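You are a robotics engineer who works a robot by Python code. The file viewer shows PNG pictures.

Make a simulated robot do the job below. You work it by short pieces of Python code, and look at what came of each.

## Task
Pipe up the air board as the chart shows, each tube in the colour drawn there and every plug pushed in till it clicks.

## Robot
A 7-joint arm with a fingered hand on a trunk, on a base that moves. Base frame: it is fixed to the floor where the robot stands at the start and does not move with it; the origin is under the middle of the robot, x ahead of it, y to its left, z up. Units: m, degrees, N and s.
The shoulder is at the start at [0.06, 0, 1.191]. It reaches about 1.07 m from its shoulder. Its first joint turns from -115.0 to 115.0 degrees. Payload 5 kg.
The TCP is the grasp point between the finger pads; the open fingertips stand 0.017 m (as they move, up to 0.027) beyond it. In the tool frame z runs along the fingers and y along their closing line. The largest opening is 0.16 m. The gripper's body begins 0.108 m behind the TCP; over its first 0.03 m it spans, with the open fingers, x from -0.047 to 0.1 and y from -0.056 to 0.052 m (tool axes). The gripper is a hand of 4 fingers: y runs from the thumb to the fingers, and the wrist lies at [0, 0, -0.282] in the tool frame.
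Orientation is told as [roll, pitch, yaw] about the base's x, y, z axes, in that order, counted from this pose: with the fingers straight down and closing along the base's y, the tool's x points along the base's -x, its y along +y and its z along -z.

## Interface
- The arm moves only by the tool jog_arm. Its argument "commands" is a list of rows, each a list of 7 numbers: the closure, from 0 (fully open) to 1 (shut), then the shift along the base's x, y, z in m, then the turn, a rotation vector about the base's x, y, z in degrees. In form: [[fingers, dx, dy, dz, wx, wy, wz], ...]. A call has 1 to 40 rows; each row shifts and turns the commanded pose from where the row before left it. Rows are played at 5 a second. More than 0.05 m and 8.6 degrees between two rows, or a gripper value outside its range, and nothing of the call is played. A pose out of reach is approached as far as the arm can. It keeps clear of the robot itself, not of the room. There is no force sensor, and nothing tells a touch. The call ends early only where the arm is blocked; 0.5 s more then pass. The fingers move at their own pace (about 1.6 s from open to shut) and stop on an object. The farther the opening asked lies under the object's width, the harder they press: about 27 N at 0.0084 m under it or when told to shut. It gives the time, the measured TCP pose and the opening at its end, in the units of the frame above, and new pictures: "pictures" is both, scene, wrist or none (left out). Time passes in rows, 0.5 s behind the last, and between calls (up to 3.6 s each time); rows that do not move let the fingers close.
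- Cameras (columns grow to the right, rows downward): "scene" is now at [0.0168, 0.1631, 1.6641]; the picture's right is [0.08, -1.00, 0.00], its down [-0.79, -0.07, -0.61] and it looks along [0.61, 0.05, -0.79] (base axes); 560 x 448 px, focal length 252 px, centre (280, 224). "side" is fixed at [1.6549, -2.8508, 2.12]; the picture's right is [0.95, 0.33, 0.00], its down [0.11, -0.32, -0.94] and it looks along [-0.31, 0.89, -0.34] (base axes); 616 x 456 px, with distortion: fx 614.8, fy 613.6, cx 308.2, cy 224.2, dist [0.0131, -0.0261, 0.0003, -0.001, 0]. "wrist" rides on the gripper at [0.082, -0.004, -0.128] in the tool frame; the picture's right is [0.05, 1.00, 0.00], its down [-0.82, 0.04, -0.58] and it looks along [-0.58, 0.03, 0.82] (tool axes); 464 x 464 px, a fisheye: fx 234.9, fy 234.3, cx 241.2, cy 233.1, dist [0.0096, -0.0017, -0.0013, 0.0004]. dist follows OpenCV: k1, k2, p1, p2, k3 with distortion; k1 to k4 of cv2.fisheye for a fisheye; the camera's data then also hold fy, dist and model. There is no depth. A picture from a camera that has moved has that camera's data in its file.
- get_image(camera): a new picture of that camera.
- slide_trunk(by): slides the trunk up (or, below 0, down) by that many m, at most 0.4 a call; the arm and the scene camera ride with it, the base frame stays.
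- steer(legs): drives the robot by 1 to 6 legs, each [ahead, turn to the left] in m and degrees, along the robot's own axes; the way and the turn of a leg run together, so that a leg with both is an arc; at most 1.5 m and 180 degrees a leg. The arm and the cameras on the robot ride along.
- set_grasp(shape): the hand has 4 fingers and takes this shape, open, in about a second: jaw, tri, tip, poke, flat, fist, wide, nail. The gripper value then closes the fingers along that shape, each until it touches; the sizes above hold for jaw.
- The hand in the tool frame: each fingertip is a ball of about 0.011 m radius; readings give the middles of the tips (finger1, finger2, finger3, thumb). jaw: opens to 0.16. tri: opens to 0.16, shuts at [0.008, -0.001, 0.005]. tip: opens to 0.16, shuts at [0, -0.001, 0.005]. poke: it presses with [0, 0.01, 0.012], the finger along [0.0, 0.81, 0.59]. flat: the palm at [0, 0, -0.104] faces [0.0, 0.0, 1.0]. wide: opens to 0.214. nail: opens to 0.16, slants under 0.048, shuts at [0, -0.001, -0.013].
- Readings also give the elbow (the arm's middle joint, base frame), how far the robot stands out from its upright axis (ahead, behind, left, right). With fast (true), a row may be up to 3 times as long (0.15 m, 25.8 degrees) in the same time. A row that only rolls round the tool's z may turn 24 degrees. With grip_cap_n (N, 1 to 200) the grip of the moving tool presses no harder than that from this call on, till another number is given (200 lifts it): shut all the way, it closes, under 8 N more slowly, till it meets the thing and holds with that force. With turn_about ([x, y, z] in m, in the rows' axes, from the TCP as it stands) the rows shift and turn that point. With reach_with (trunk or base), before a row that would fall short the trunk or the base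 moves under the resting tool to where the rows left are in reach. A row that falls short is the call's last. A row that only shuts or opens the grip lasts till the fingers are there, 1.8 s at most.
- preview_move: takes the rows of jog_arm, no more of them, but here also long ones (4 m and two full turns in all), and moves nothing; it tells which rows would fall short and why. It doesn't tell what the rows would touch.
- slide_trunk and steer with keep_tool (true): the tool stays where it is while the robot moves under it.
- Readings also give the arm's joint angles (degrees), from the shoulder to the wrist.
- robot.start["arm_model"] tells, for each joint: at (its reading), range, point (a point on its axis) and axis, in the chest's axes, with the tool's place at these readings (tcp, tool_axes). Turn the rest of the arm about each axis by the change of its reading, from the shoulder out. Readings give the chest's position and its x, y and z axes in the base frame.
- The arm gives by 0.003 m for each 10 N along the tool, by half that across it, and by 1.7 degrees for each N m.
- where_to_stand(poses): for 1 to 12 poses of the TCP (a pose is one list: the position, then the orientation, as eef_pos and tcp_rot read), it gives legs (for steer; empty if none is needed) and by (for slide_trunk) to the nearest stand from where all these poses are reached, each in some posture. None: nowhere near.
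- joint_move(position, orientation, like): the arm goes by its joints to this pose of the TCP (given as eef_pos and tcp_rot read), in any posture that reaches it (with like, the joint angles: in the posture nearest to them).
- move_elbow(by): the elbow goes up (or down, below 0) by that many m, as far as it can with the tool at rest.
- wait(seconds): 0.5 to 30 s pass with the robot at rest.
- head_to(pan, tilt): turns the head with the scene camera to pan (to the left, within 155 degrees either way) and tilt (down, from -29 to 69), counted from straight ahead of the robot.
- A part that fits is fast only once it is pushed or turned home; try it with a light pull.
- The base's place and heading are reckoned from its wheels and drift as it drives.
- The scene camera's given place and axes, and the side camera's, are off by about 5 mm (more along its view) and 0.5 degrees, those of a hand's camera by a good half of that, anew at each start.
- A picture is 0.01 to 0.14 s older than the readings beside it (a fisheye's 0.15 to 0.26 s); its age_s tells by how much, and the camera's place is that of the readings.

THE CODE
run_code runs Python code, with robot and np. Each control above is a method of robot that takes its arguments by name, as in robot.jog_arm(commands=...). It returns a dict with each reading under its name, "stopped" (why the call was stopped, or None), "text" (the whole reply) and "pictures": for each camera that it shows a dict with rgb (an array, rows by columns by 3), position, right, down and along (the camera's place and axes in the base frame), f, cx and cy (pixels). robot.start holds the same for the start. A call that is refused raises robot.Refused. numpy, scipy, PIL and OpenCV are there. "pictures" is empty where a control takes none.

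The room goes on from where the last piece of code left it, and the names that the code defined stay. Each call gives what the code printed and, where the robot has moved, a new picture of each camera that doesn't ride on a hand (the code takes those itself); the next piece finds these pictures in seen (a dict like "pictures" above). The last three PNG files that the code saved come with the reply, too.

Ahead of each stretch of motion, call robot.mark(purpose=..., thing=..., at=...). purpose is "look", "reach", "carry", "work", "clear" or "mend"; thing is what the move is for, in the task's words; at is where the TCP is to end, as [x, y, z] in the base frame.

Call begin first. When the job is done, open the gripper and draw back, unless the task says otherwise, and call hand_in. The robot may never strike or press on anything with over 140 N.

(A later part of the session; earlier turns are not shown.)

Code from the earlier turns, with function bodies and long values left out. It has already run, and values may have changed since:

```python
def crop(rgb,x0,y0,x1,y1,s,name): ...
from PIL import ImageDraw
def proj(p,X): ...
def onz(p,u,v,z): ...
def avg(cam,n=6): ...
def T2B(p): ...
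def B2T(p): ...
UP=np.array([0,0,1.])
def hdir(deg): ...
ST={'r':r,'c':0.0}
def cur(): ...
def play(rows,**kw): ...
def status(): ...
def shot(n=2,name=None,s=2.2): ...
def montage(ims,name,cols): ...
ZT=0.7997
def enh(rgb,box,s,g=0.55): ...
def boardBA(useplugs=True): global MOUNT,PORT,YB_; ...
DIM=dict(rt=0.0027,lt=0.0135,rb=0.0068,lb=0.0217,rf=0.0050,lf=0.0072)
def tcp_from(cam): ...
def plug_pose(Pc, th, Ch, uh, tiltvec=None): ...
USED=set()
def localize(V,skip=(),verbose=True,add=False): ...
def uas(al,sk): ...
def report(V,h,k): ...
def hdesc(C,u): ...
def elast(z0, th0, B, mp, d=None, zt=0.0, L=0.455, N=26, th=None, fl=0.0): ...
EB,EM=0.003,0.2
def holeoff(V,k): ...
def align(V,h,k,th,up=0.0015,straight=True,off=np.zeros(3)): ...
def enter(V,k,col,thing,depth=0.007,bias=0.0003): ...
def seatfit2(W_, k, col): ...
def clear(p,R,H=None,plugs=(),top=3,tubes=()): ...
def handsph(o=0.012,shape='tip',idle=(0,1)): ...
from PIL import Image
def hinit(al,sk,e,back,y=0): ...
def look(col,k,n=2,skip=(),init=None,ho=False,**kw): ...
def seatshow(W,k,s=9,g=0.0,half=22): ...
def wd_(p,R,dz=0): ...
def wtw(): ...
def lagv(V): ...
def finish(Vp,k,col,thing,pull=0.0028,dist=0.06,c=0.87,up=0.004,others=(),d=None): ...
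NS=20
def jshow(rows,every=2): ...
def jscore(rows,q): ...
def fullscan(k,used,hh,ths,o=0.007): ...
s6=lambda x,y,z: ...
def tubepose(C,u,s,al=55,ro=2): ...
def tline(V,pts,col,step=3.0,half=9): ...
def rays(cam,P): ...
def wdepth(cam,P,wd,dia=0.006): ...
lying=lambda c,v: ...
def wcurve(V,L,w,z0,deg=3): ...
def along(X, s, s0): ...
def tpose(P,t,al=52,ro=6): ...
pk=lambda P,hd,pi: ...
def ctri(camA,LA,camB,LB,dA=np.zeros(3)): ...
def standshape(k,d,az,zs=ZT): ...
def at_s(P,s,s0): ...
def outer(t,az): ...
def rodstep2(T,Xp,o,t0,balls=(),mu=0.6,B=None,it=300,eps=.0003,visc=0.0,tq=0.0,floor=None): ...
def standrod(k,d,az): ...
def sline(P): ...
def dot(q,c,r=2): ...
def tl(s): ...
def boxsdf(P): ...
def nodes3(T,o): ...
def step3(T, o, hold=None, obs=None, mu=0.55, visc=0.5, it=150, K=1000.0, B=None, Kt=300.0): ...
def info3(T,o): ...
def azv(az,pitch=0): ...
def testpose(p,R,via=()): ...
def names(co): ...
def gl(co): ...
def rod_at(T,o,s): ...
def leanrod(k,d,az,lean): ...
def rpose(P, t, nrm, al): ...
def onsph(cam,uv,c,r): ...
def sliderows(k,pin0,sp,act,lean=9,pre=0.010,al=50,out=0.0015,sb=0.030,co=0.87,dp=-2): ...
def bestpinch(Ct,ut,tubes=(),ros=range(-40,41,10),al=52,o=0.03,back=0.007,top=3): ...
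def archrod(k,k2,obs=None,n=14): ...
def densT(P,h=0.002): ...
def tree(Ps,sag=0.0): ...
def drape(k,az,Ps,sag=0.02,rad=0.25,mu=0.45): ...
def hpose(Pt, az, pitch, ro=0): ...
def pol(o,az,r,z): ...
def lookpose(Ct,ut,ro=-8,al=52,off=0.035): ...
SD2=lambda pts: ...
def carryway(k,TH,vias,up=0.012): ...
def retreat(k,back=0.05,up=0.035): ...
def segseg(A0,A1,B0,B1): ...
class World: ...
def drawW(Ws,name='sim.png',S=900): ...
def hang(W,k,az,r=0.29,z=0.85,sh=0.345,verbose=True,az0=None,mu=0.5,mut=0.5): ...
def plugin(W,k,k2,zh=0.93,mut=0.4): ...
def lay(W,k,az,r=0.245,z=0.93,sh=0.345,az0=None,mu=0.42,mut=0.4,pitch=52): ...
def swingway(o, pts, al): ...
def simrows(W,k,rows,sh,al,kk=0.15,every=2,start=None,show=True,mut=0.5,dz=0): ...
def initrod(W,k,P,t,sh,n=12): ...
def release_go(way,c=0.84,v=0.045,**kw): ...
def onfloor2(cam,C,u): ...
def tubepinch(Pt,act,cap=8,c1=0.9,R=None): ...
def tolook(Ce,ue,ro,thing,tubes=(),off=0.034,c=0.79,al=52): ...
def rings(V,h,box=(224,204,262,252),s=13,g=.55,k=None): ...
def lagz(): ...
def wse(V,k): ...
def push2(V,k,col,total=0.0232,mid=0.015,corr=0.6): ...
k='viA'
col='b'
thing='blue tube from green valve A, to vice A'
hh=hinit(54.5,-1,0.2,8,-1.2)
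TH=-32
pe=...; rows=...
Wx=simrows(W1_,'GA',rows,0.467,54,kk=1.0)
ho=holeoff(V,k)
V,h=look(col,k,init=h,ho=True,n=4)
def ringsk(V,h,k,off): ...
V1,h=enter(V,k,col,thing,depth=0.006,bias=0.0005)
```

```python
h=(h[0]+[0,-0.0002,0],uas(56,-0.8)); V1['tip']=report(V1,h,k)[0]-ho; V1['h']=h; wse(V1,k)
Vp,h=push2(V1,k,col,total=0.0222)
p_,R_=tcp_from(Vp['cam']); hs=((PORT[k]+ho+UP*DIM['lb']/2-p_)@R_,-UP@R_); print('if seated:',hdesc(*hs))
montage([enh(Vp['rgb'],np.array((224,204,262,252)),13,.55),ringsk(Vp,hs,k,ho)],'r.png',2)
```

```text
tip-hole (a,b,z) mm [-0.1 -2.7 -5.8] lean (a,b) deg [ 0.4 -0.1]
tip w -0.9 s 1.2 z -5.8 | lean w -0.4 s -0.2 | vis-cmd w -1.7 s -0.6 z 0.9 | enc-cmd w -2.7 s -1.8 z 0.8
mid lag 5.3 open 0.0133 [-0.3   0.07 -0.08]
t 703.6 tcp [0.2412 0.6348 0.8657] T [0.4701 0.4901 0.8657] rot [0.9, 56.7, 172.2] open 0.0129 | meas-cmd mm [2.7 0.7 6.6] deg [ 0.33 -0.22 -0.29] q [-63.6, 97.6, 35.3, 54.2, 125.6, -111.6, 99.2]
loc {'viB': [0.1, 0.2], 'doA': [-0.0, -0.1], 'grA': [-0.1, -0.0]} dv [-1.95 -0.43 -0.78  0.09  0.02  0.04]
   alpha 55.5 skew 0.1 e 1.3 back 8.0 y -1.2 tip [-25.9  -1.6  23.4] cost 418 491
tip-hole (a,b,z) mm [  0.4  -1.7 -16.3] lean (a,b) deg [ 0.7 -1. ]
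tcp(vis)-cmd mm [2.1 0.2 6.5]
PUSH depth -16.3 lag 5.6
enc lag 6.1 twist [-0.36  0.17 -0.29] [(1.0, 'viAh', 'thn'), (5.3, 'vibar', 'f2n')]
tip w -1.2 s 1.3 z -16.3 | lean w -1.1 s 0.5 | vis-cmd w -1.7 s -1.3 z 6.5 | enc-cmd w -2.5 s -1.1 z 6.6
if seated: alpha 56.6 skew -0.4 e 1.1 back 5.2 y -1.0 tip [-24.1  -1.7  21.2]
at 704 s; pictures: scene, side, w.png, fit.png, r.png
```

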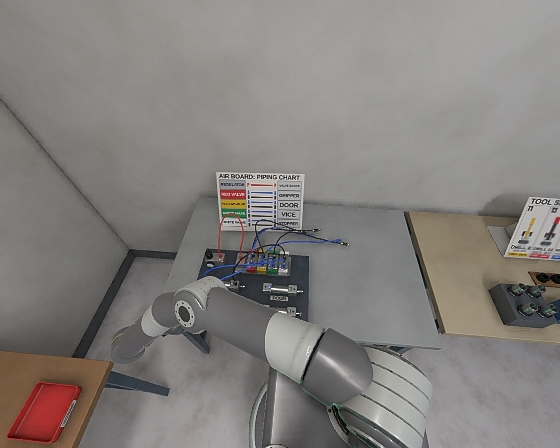

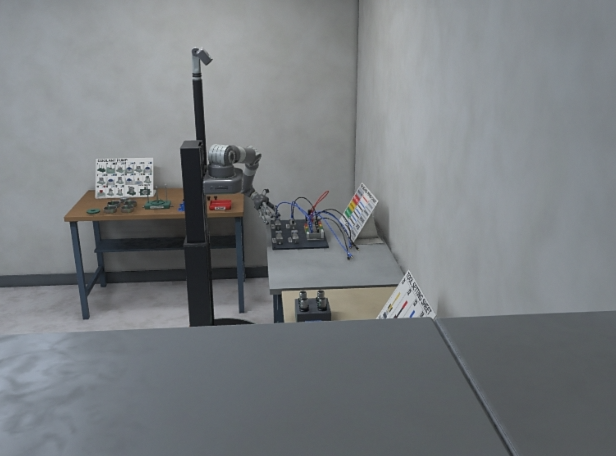

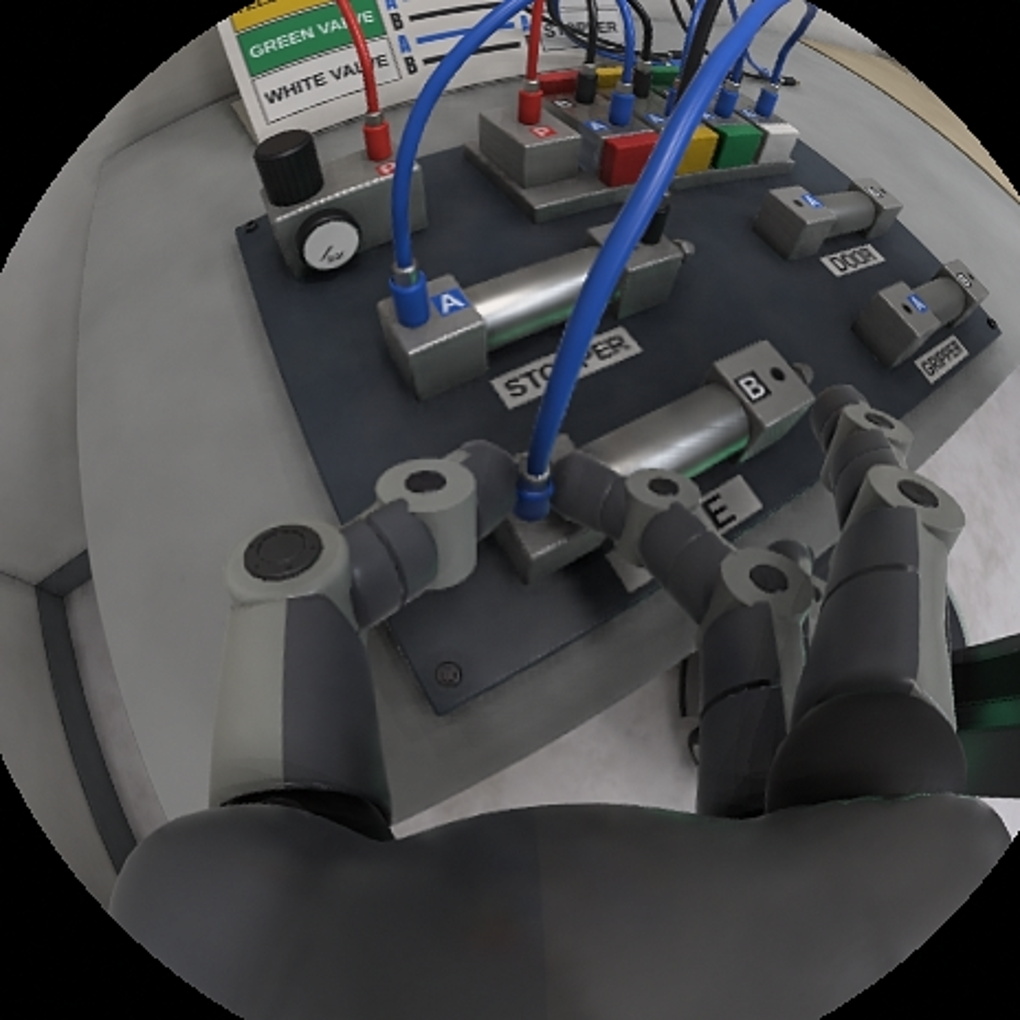

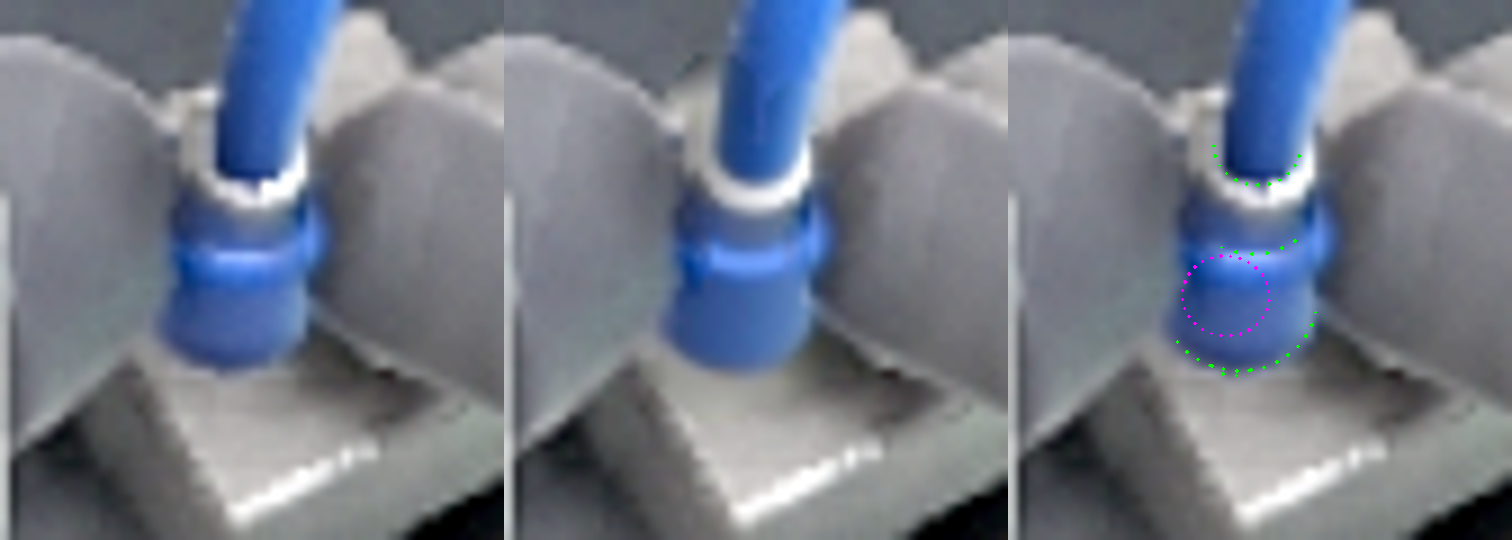

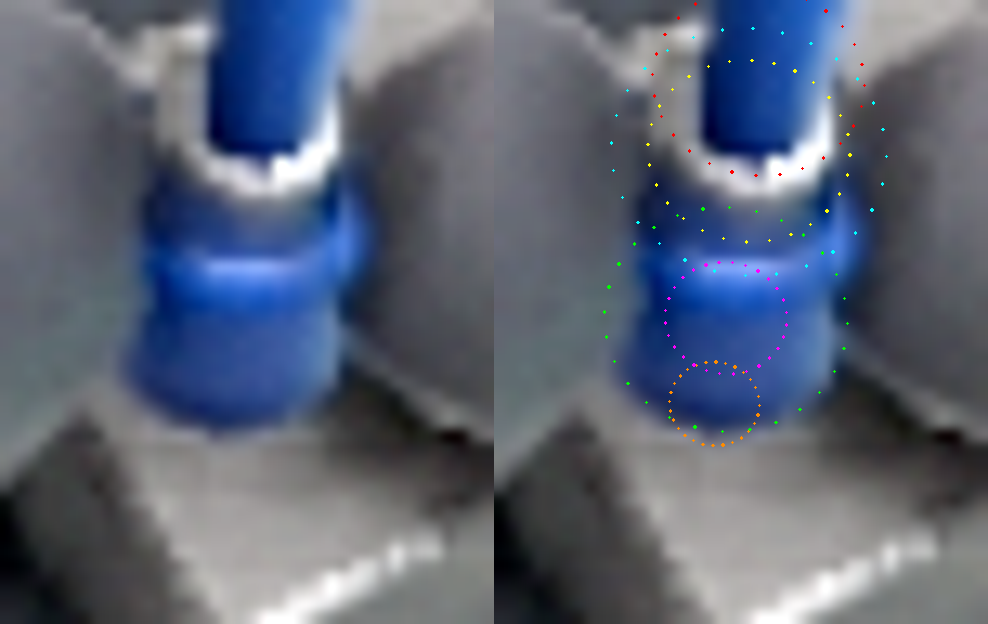

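```python
def more(Vq,k,col,dz=0.002):
    z0=cur()[0][2]; play([[1,0,0,-dz,0,0,0]]); Vp,h=look(col,k,init=Vq['h']); m=((cur()[0][2]-z0)+(tcp_from(Vp['cam'])[0]-tcp_from(Vq['cam'])[0])[2])/2*1e3
    print('moved %.1f'%m,'lag %.1f'%lagz(),wtw(),clear(*tcp_from(Vp['cam']),handsph(0.007),plugs=USED,top=1)); return Vp,h,m
Vp,h,m=more(Vp,k,col)
if m>-1.0:
    d=retreat(k); ST['l0']=0.0003
    W_=finish(Vp,k,col,thing,others=[('stA','b'),('stB','k')],d=d)
```

```text
loc {'viB': [0.1, 0.2], 'doA': [-0.0, -0.1], 'grA': [-0.1, -0.0]} dv [-1.88 -0.57 -0.73  0.09 -0.    0.05]
   alpha 54.4 skew 0.9 e 1.6 back 7.8 y -0.8 tip [-25.2  -0.8  24. ] cost 424 473
tip-hole (a,b,z) mm [  1.1  -2.7 -16.3] lean (a,b) deg [ 1.3 -2.2]
tcp(vis)-cmd mm [2.4 0.3 8.2]
moved -0.3 lag 7.7 [-0.36  0.17 -0.29] [(0.8, 'viAh', 'thn')]
retreat (1.1, 'plug viA', 'th0')
PULL rise enc 1.3 vis 0.8 lag -1.5
((6.2, 'plug viA', 'th0'), 0) every row is in reach
t 707.1 tcp [0.1992 0.6417 0.9309] T [0.4341 0.5129 0.9309] rot [1.0, 56.5, 172.5] open 0.0206 | meas-cmd mm [2.  1.4 0.6] deg [ 0.3  -0.02 -0.08] q [-65.5, 90.4, 36.9, 59.7, 133.1, -117.8, 103.4]
loc {'viB': [0.1, 0.0], 'grA': [-0.1, -0.0]} dv [-0.27 -0.06 -0.69  0.09  0.07  0.03]
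viA gap 1.5 lean [-1.8 -1.1] cost 320
stA gap -0.1 lean [-0.8 -1.9] cost 384
stB gap -0.3 lean [-1.6 -0.8] cost 564
at 707 s; pictures: scene, side, fit.png, w.png, seat.png
```

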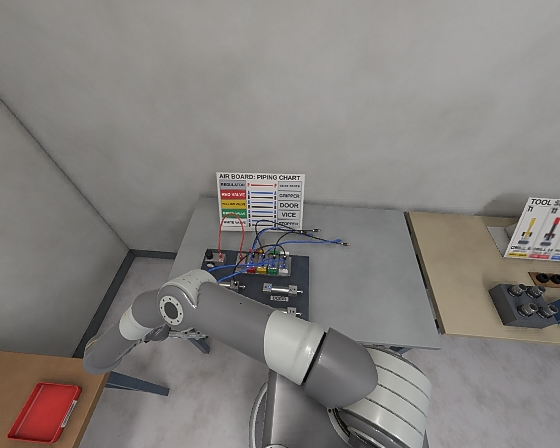

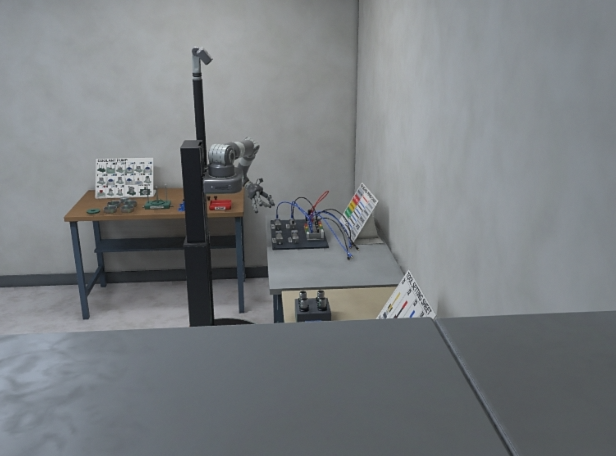

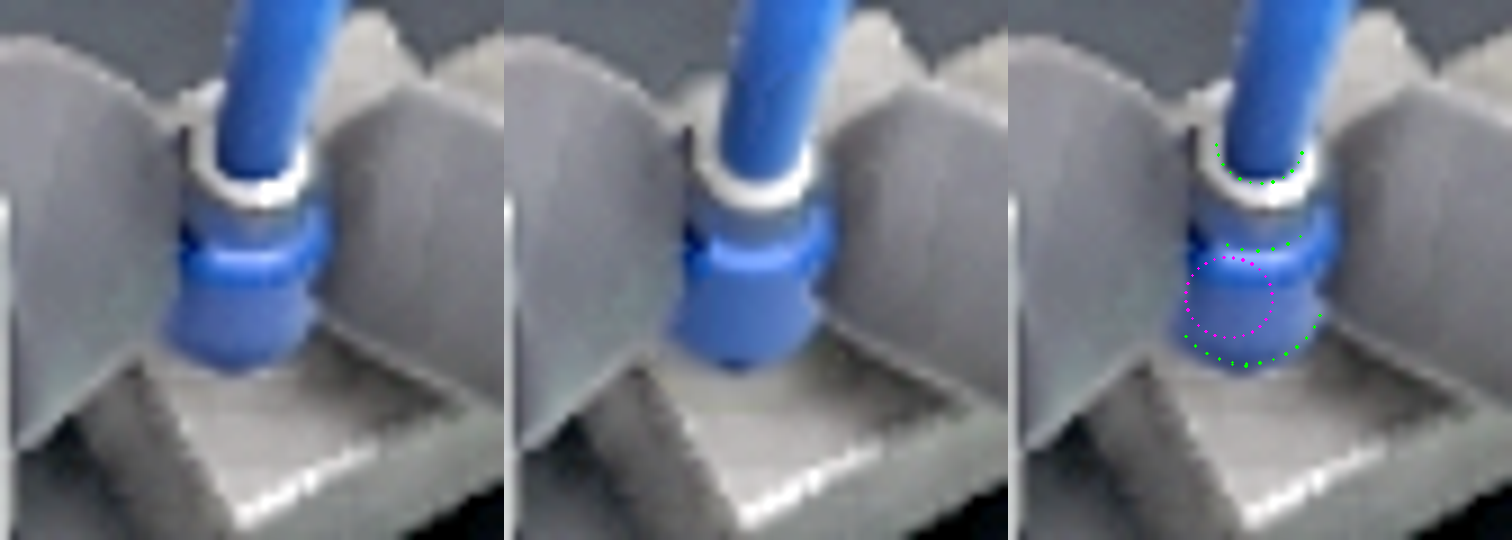

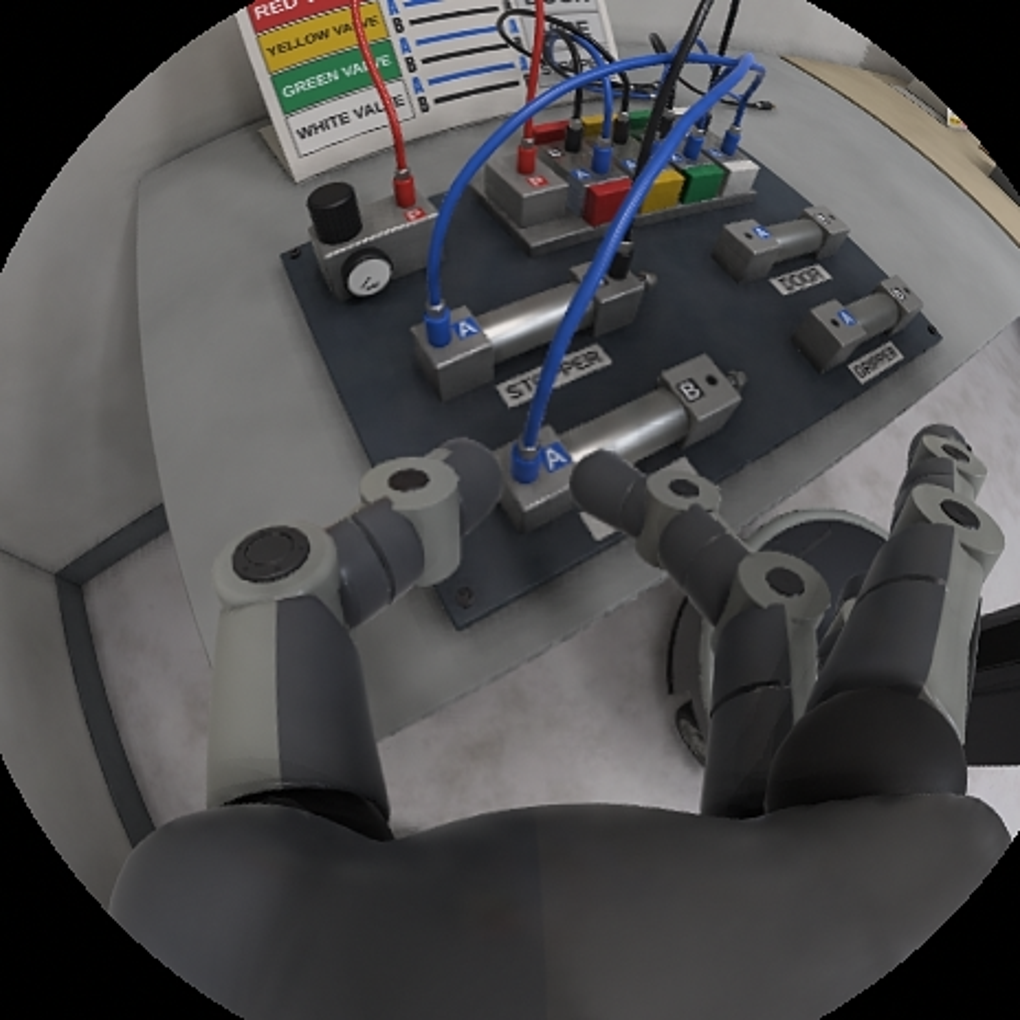

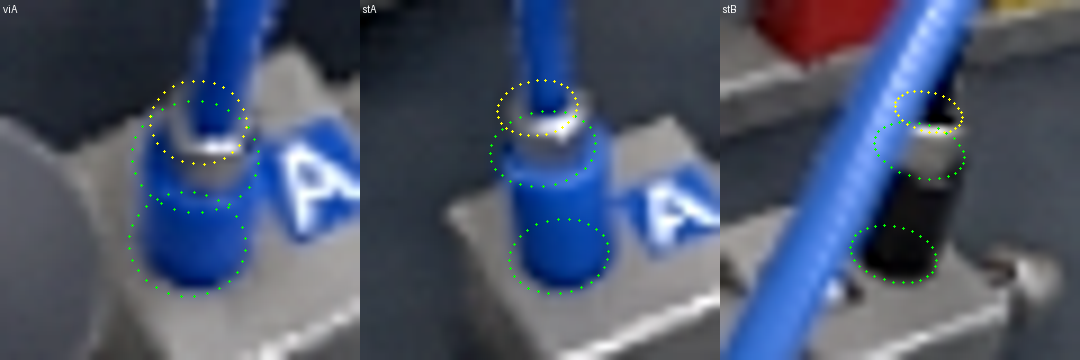

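```python
PORT['viA']=PORT['viA']+ho; W2=shot(6); localize(W2); f=seatfit2(W2,'viA','b'); f=seatfit2(W2,'stA','b')
montage([seatshow(W2,k_,s=12,half=20) for k_ in ('viA','stA')],'seat.png',2)
```

```text
loc {'viB': [0.1, 0.0], 'grA': [-0.1, -0.0]} dv [-0.26 -0.09 -0.7   0.09  0.07  0.03]
viA gap 0.3 lean [-0.6  0.1] cost 336
stA gap -0.0 lean [-0.9 -1.9] cost 405
at 707 s; pictures: seat.png
```

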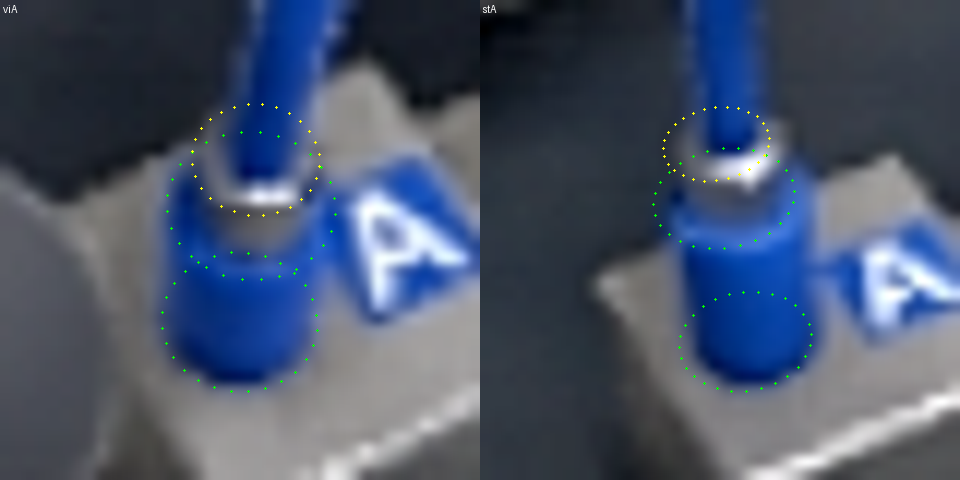

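```python
SC=avg('scene',8); crop(SC['rgb'],235,205,365,295,9,'sc.png')
SDn=avg('side',8); crop(SDn['rgb'],265,180,375,270,10,'sd.png')
```

```text
at 707 s; pictures: sc.png, sd.png
```

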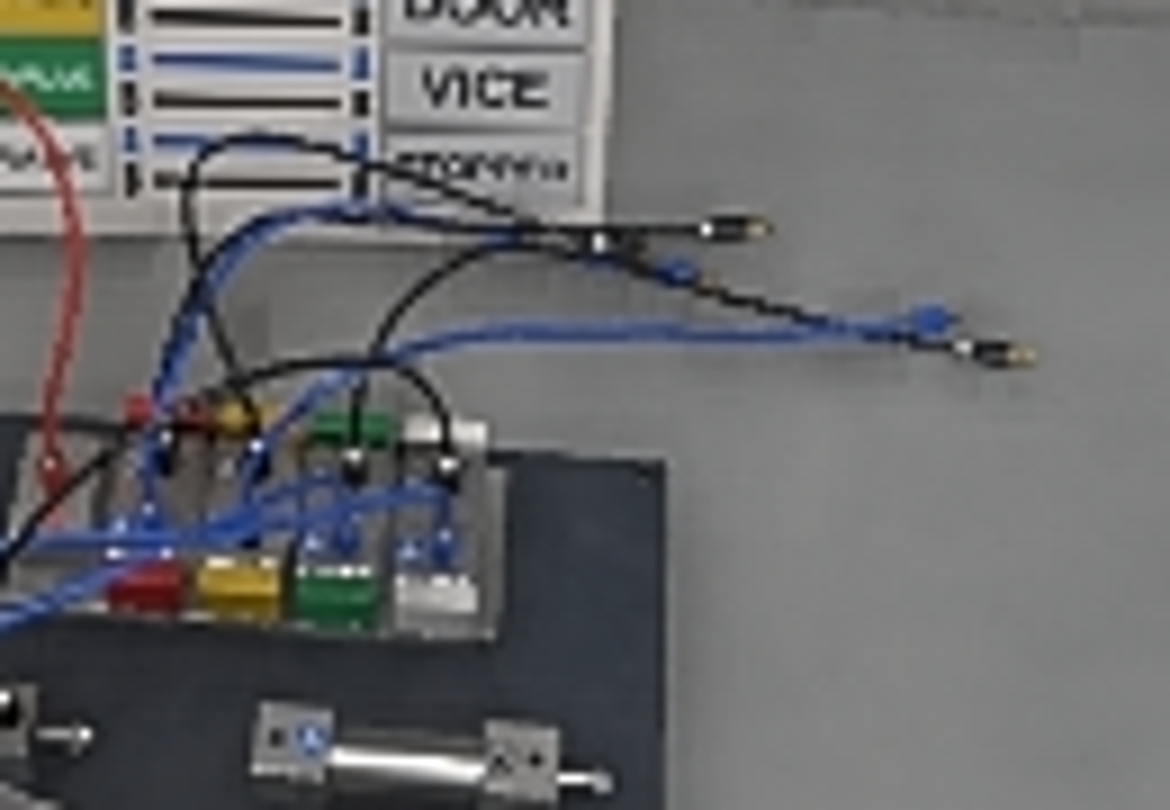

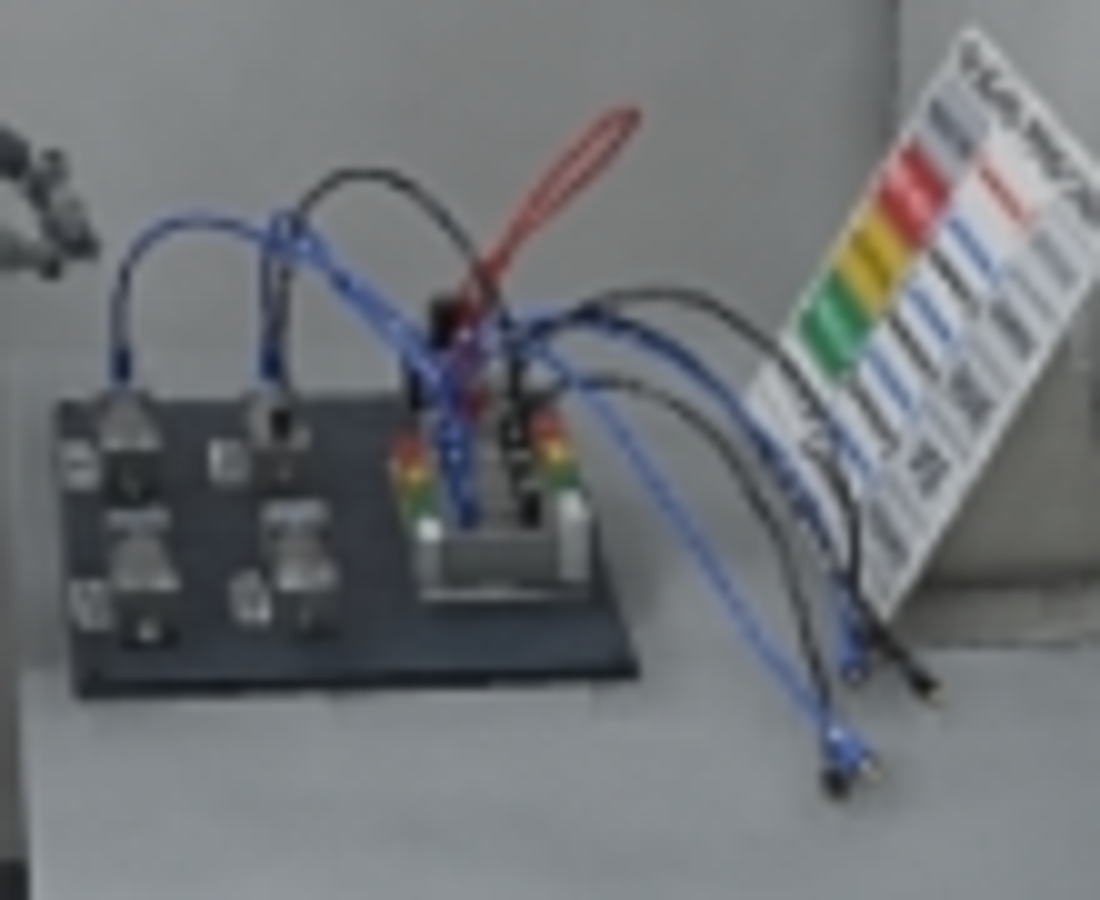

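```python
import time
W3=Wx.copy(); e=B2T(PORT['viA']); W3.move('GA',0.467,[(e+UP*0.04,-UP),(e+UP*0.018,-UP)],kk=1.0); W3.plugged('GA','viA'); print(W3.relax(mut=0.3,visc=3.0,n=30))
t0=time.time()
def addlying(W,k,pts,sh=0.455,n=25):
    # drive the ferrule end through pts [(P,t)], then let go
    W=initrod(W,k,pts[0][0],pts[0][1],sh); W.move(k,sh,pts,kk=0.5,visc=1.0,mu=0.6); W.relax(n=6,visc=2.0,mu=0.6); return W
W5=addlying(W3,'GB',[(np.array([0.90,-0.02,0.86]),azv(-70,30)),(np.array([0.857,-0.102,0.807]),azv(-97,0))])
W5=addlying(W5,'YA',[(np.array([0.86,-0.05,0.90]),azv(-60,25)),(np.array([0.864,-0.072,0.817]),azv(-62,20))])
print(time.time()-t0)
def overlay(W,SCp,SDp_,name='ov.png'):
    A=Image.fromarray(SCp['rgb'][195:335,190:365]).resize((875,700),Image.BICUBIC); B=Image.fromarray(SDp_['rgb'][180:270,260:372]).resize((871,700),Image.BICUBIC)
    for k_ in W.T:
        X=T2B(densT(W.X(k_),0.015)); c={'W':(255,255,255),'G':(0,255,0),'Y':(255,220,0),'R':(255,0,0)}[k_[0]]
        for I,uv in ((A,(proj(SCp,X)-[190,195]+.5)*5),(B,(proj(SDp_,X)-[.75,-3.0]-[260,180]+.5)*700/90)):
            d=ImageDraw.Draw(I)
            for q in uv: d.ellipse([q[0]-1.5,q[1]-1.5,q[0]+1.5,q[1]+1.5],fill=c)
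    montage([A,B],name,2)
overlay(W5,SC,SDn)
```

```text
6
12.548671007156372
at 707 s; pictures: ov.png
```

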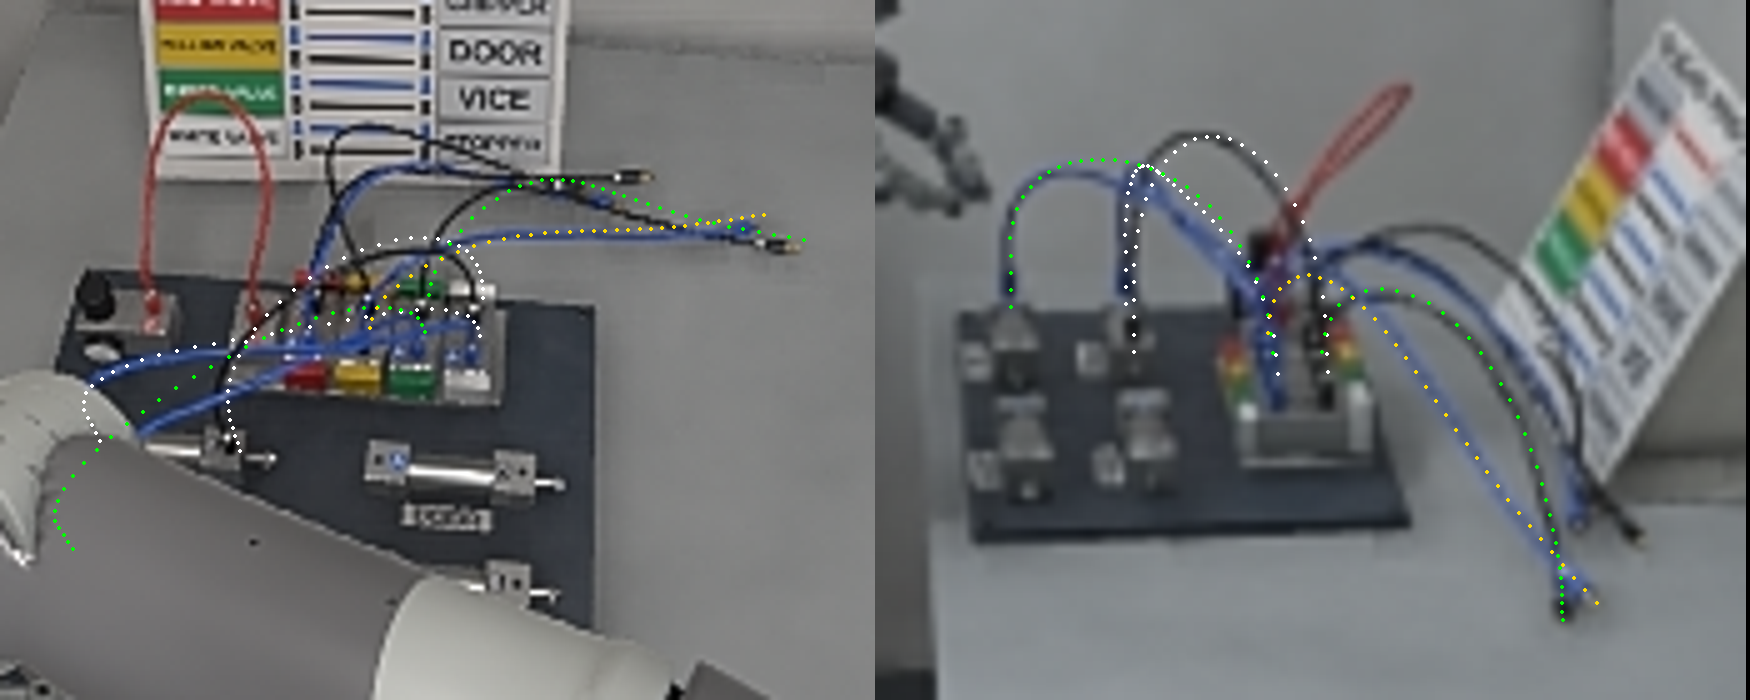

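```python
def free(W,k): W=W.copy(); W.hold[k]=None; return W
W6=W5.copy(); W6.hold['GB']=None; W6.hold['YA']=None; print(W6.relax(n=15,visc=4.0,mu=0.8)); 
for k_ in ('GB','YA'): print(k_,info3(W6.T[k_],W6.o[k_]))
def swing(W,k,sh,pts,kk=0.1,mut=0.4,mu=0.6,rel=True,verbose=True,n=60):
    W=W.copy(); o=W.o[k]; P0,t0=rod_at(W.T[k],o,sh)
    way=[(P0,t0)]+[(pol(o,v[0],v[1],v[2]),azv(v[4] if len(v)>4 else v[0],v[3])) for v in pts]
    W.move(k,sh,way,kk=kk,visc=1.2,mu=mu,mut=mut,h=0.016,it=80)
    if rel: W.hold[k]=None; W.relax(visc=5.0,mu=mu,mut=mut,n=n,it=80)
    if verbose: print(k,info3(W.T[k],o),bestpinch(W.X(k)[-2],W.T[k][-1],top=1,o=0.024,al=54,tubes=W.tubes(skip=(k,))))
    return W
t0=time.time(); o=W6.o['GB']; P0,t0_=rod_at(W6.T['GB'],o,0.37); print(np.round(P0,3),np.round(t0_,2),np.degrees(np.arctan2(*(P0-o)[1::-1])),np.linalg.norm((P0-o)[:2]))
Wa=swing(W6,'GB',0.37,[(-62,0.28,0.93,20,-80),(-85,0.24,1.07,10,-95),(-130,0.2,1.14,10),(-170,0.23,1.09,20),(-183,0.29,0.95,38),(-185,0.305,0.86,48)])
print('YA',info3(Wa.T['YA'],Wa.o['YA']),time.time()-t0); drawW([W6,Wa])
```

```text
14
GB plug [ 0.855 -0.121  0.807] span 0.392 pitch 3 az -92 top [0.769 0.169 0.952]
YA plug [ 0.873 -0.087  0.81 ] span 0.430 pitch 19 az -62 top [0.711 0.198 0.952]
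[ 0.857 -0.02   0.822] [ 0.01 -0.93 -0.36] -58.17161890579982 0.28015355225511795
GB plug [0.378 0.246 0.767] span 0.348 pitch 52 az 165 top [0.626 0.204 0.978] [((2.2, 'table', 'thk1'), 0, 0.452)]
YA plug [ 0.806 -0.111  0.808] span 0.424 pitch 13 az -58 top [0.68  0.187 0.95 ] 14.844653129577637
at 707 s; pictures: sim.png
```

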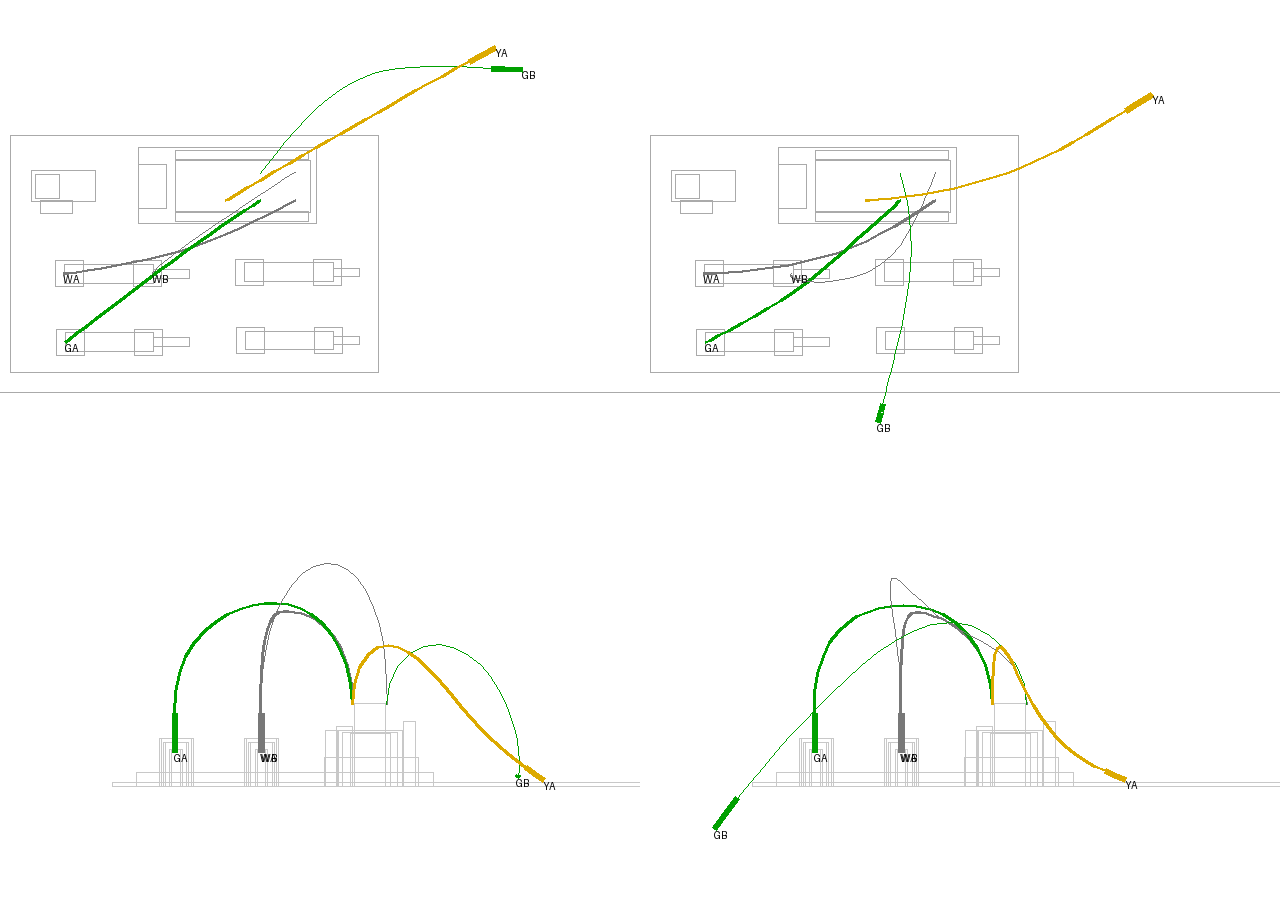

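```python
t0=time.time(); res={}
for azf in (-172,-179):
    Wq=swing(W6,'GB',0.37,[(-62,0.28,0.93,20,-80),(-85,0.24,1.07,10,-95),(-130,0.2,1.14,10),(-165,0.23,1.09,20),(azf,0.29,0.95,38),(azf,0.315,0.84,48)]); res[azf]=Wq
    print(bestpinch(Wq.X('GB')[-2],Wq.T['GB'][-1],top=4,o=0.018,al=54,ros=range(-20,21,5)))
print(time.time()-t0)
W7=plugin(res[-179],'GB','viB'); print('YA',info3(W7.T['YA'],W7.o['YA'])); drawW([res[-179],W7])
```

```text
GB plug [0.365 0.173 0.755] span 0.363 pitch 50 az 180 top [0.647 0.19  0.964] [((11.8, 'table', 'thk2'), 20, 0.46)]
[((13.3, 'table', 'f1k1'), 15, 0.444), ((12.3, 'table', 'thk2'), 20, 0.46), ((7.2, 'table', 'f1k1'), 10, 0.43), ((1.6, 'table', 'f1k1'), 5, 0.418)]
GB plug [0.366 0.213 0.755] span 0.359 pitch 51 az 172 top [0.645 0.196 0.965] [((12.5, 'table', 'thk1'), 10, 0.46)]
[((13.2, 'table', 'thk1'), 10, 0.46), ((12.6, 'table', 'f1k1'), 5, 0.446), ((8.8, 'table', 'thk2'), 15, 0.476), ((7.0, 'table', 'f1k1'), 0, 0.434)]
26.82143473625183
YA plug [ 0.809 -0.112  0.809] span 0.426 pitch 15 az -71 top [0.699 0.194 0.953]
at 707 s; pictures: sim.png
```

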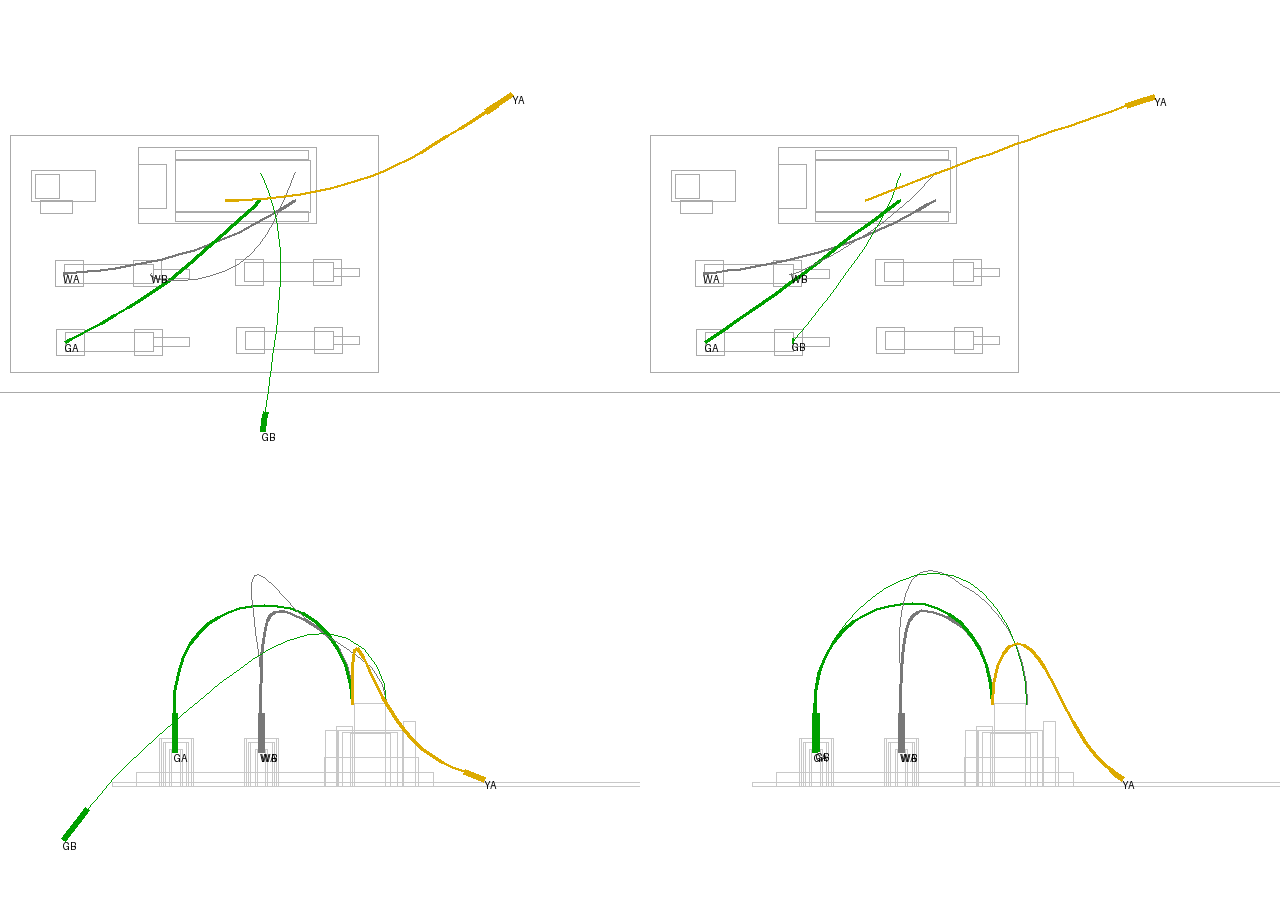

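```python
o=B2T(PORT['YA']+UP*0.029); print(o); th=None
for dd in (0.45,0.44,0.43,0.42,0.41,0.40,0.39,0.38,0.36,0.34,0.32,0.30,0.27,0.24):
    e=elast(o[2]-ZT,np.pi/2,EB,EM,d=dd,th=th,N=NS); th=e['th']; print(dd,'pitch %.0f'%-np.degrees(th[-1]),{k_:(round(float(v),3) if np.ndim(v)==0 else None) for k_,v in e.items() if np.ndim(v)==0})
```

```text
[0.6712 0.2663 0.8863]
0.45 pitch 11 {'xt': 0.45, 'zt': 0.003, 'pitch': 10.779, 'H': -0.444, 'N': 0.137}
0.44 pitch 10 {'xt': 0.44, 'zt': 0.003, 'pitch': 10.167, 'H': -0.16, 'N': 0.218}
0.43 pitch 10 {'xt': 0.43, 'zt': 0.003, 'pitch': 10.19, 'H': 0.006, 'N': 0.27}
0.42 pitch 12 {'xt': 0.42, 'zt': 0.003, 'pitch': 11.765, 'H': 0.109, 'N': 0.308}
0.41 pitch 16 {'xt': 0.41, 'zt': 0.003, 'pitch': 16.269, 'H': 0.167, 'N': 0.335}
0.4 pitch 23 {'xt': 0.4, 'zt': 0.003, 'pitch': 23.065, 'H': 0.189, 'N': 0.352}
0.39 pitch 30 {'xt': 0.39, 'zt': 0.003, 'pitch': 29.824, 'H': 0.195, 'N': 0.363}
0.38 pitch 36 {'xt': 0.38, 'zt': 0.003, 'pitch': 35.905, 'H': 0.196, 'N': 0.371}
0.36 pitch 46 {'xt': 0.36, 'zt': 0.003, 'pitch': 46.453, 'H': 0.192, 'N': 0.384}
0.34 pitch 56 {'xt': 0.34, 'zt': 0.003, 'pitch': 55.67, 'H': 0.187, 'N': 0.395}
0.32 pitch 64 {'xt': 0.32, 'zt': 0.003, 'pitch': 64.139, 'H': 0.181, 'N': 0.407}
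0.3 pitch 72 {'xt': 0.3, 'zt': 0.003, 'pitch': 72.188, 'H': 0.174, 'N': 0.418}
0.27 pitch 84 {'xt': 0.27, 'zt': 0.003, 'pitch': 83.931, 'H': 0.161, 'N': 0.437}
0.24 pitch 96 {'xt': 0.24, 'zt': 0.003, 'pitch': 95.727, 'H': 0.145, 'N': 0.457}
at 707 s; pictures: none, as the robot has not moved
```

```python
def scan2(k,used,hh,ths,W,skip=(),o=0.007,dz=0.0095):
    for th in ths:
        pe,Re=plug_pose(PORT[k]+UP*dz,th,*hh); cs=clear(pe,Re,handsph(o),plugs=set(used)-{k},top=12); c=[x for x in cs if not(x[2] in('thn','f2n','th0','f20') and x[1][:3]==k)][0]
        ct=[x for x in clear(pe,Re,handsph(o),plugs=(),top=99,tubes=W.tubes(skip=skip)) if x[1] in W.T][:2]
        print(k,th,c,ct,'w %.2f'%wd_(pe,Re))
h5=hinit(54,-1,0,8,-1.5)
print('with viB'); scan2('doA',USED|{'viB'},h5,[-30,-24,-20,-16,-12,-8,0,10,20],W7,skip=('YA',))
print('without'); scan2('doA',USED,h5,[-40,-30,-24,-16,-8],W3)
```

```text
with viB
doA -30 (-5.5, 'grBh', 'f30') [(-2.3, 'GB', 'palm'), (41.9, 'WB', 'th2')] w 0.54
doA -24 (-6.2, 'grBh', 'f30') [(9.6, 'GB', 'palm'), (45.5, 'WB', 'th2')] w 0.52
doA -20 (-4.3, 'grBh', 'f30') [(17.4, 'GB', 'palm'), (48.6, 'WB', 'th2')] w 0.51
doA -16 (1.6, 'grBh', 'f30') [(23.0, 'GB', 'palm'), (52.1, 'WB', 'th2')] w 0.50
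doA -12 (2.3, 'grBh', 'f3k1') [(29.0, 'GB', 'palm'), (56.0, 'WB', 'th2')] w 0.49
doA -8 (-0.6, 'doBh', 'f30') [(35.2, 'GB', 'palm'), (60.2, 'WB', 'th2')] w 0.48
doA 0 (-14.2, 'doBh', 'f30') [(47.8, 'GB', 'palm'), (68.8, 'WB', 'thk2')] w 0.46
doA 10 (-16.3, 'doBh', 'f30') [(52.6, 'WA', 'f10'), (57.8, 'GB', 'cam')] w 0.44
doA 20 (-12.9, 'doBh', 'f30') [(35.5, 'WA', 'f10'), (63.8, 'GA', 'f10')] w 0.43
without
doA -40 (-7.4, 'grbar', 'f30') [(33.4, 'WB', 'th2'), (42.7, 'GA', 'palm')] w 0.57
doA -30 (-5.5, 'grBh', 'f30') [(41.2, 'WB', 'th2'), (59.8, 'GA', 'palm')] w 0.54
doA -24 (-6.2, 'grBh', 'f30') [(44.9, 'WB', 'th2'), (68.8, 'GA', 'palm')] w 0.52
doA -16 (1.6, 'grBh', 'f30') [(51.6, 'WB', 'th2'), (80.7, 'GA', 'cam')] w 0.50
doA -8 (-0.6, 'doBh', 'f30') [(59.7, 'WB', 'thk2'), (83.4, 'WA', 'f10')] w 0.48
at 707 s; pictures: none, as the robot has not moved
```

```python
def S9(x,y): return np.array([235+x/9-.5+.5/9,205+y/9-.5+.5/9])
for nme,(x,y) in dict(GBf=(962,348),GBp=(995,353),YAp=(932,320),RBf=(708,230),RBp=(735,230),RAp=(680,270),YBf=(600,242),YBp=(628,245)).items(): print(nme,np.round(B2T(onz(SC,*S9(x,y),ZT+0.007)),3))
t0=time.time()
W8=addlying(W6,'RB',[(np.array([0.93,0.10,0.86]),azv(-55,30)),(np.array([0.915,0.043,0.808]),azv(-80,3))])
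W8=addlying(W8,'RA',[(np.array([0.90,0.10,0.88]),azv(-55,30)),(np.array([0.885,0.066,0.810]),azv(-95,8))])
W8=addlying(W8,'YB',[(np.array([0.93,0.15,0.90]),azv(-50,35)),(np.array([0.897,0.10,0.815]),azv(-110,20))])
print(time.time()-t0); overlay(W8,SC,SDn)
```

```text
GBf [ 0.844 -0.097  0.807]
GBp [ 0.842 -0.115  0.807]
YAp [ 0.861 -0.082  0.807]
RBf [0.913 0.042 0.807]
RBp [0.914 0.027 0.807]
RAp [0.883 0.058 0.807]
YBf [0.899 0.104 0.807]
YBp [0.898 0.088 0.807]
15.339818954467773
at 707 s; pictures: ov.png
```

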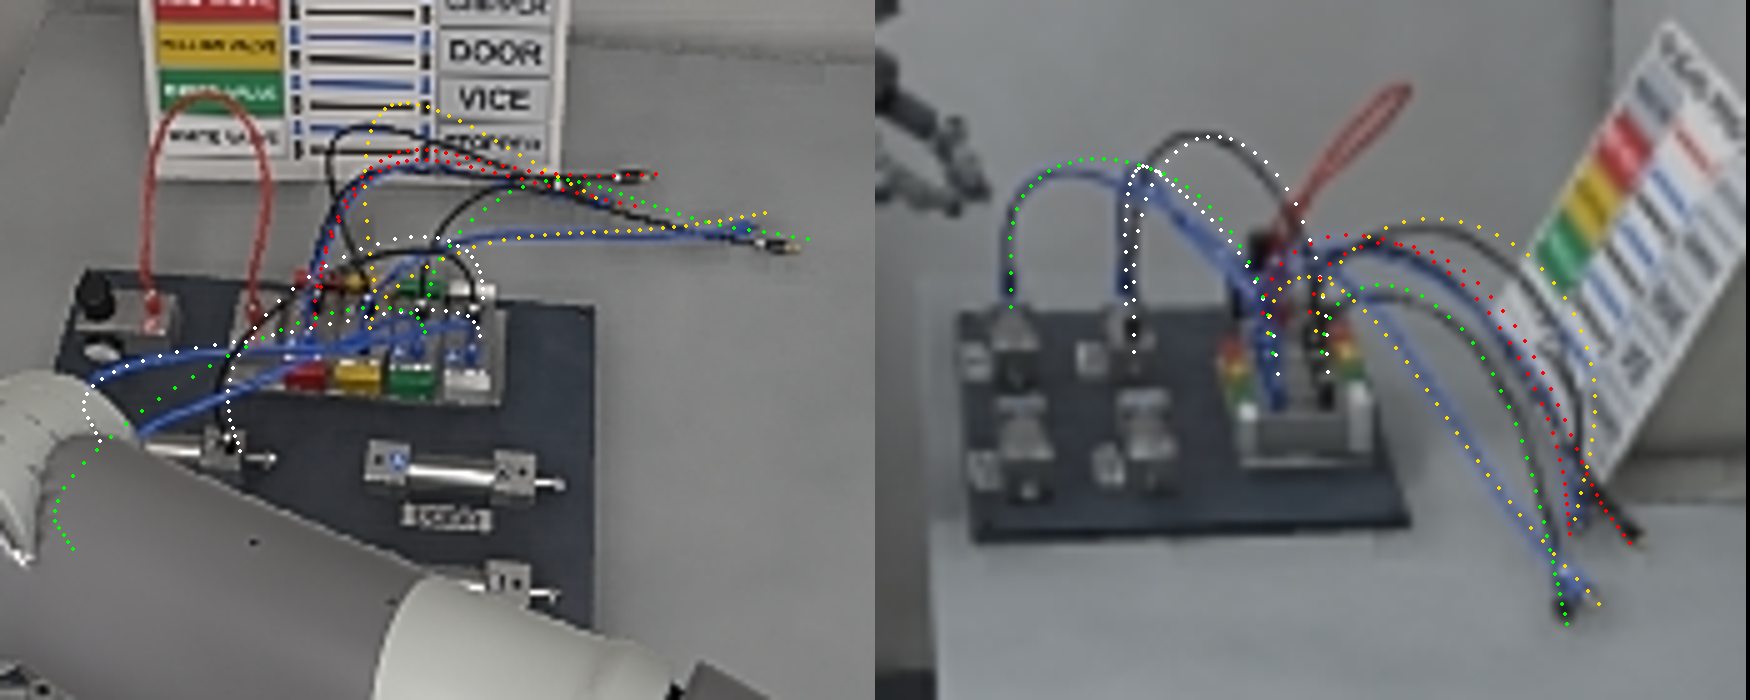

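```python
o=W8.o['GB']; OT=W8.tubes(skip=('GB',))
for s_ in (0.29,0.31,0.33,0.35,0.37):
    P,t=rod_at(W8.T['GB'],o,s_); az=np.degrees(np.arctan2(t[1],t[0])); pt=-np.degrees(np.arcsin(t[2])); out=[]
    for ro in (-15,0,15):
        p,R=hpose(P,az,pt+58,ro); out.append((ro,clear(p,R,handsph(0.022),plugs=USED,tubes=OT,top=1)[0],round(wd_(p,R),2)))
    print(s_,np.round(P,3),'az %.0f pitch %.0f'%(az,pt),out)
```

```text
0.29 [0.846 0.043 0.869] az -76 pitch 38 [(-15, (-18.4, 'chart', 'f1n'), 0.77), (0, (-12.0, 'chart', 'f10'), 0.72), (15, (-4.3, 'YA', 'th0'), 0.66)]
0.31 [0.849 0.028 0.857] az -79 pitch 36 [(-15, (-10.9, 'chart', 'f10'), 0.78), (0, (-5.4, 'YA', 'th0'), 0.72), (15, (-10.0, 'YA', 'th0'), 0.67)]
0.33 [0.852 0.011 0.846] az -83 pitch 32 [(-15, (-8.6, 'YA', 'th0'), 0.78), (0, (-11.2, 'YA', 'th0'), 0.72), (15, (-14.8, 'YA', 'th0'), 0.67)]
0.35 [ 0.854 -0.006  0.836] az -85 pitch 28 [(-15, (-14.7, 'YA', 'th0'), 0.78), (0, (-13.0, 'YA', 'th0'), 0.73), (15, (-9.2, 'YA', 'th0'), 0.68)]
0.37 [ 0.855 -0.024  0.827] az -87 pitch 23 [(-15, (-10.0, 'table', 'f10'), 0.79), (0, (-6.0, 'YA', 'th0'), 0.73), (15, (-2.6, 'YA', 'th0'), 0.68)]
at 707 s; pictures: none, as the robot has not moved
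```

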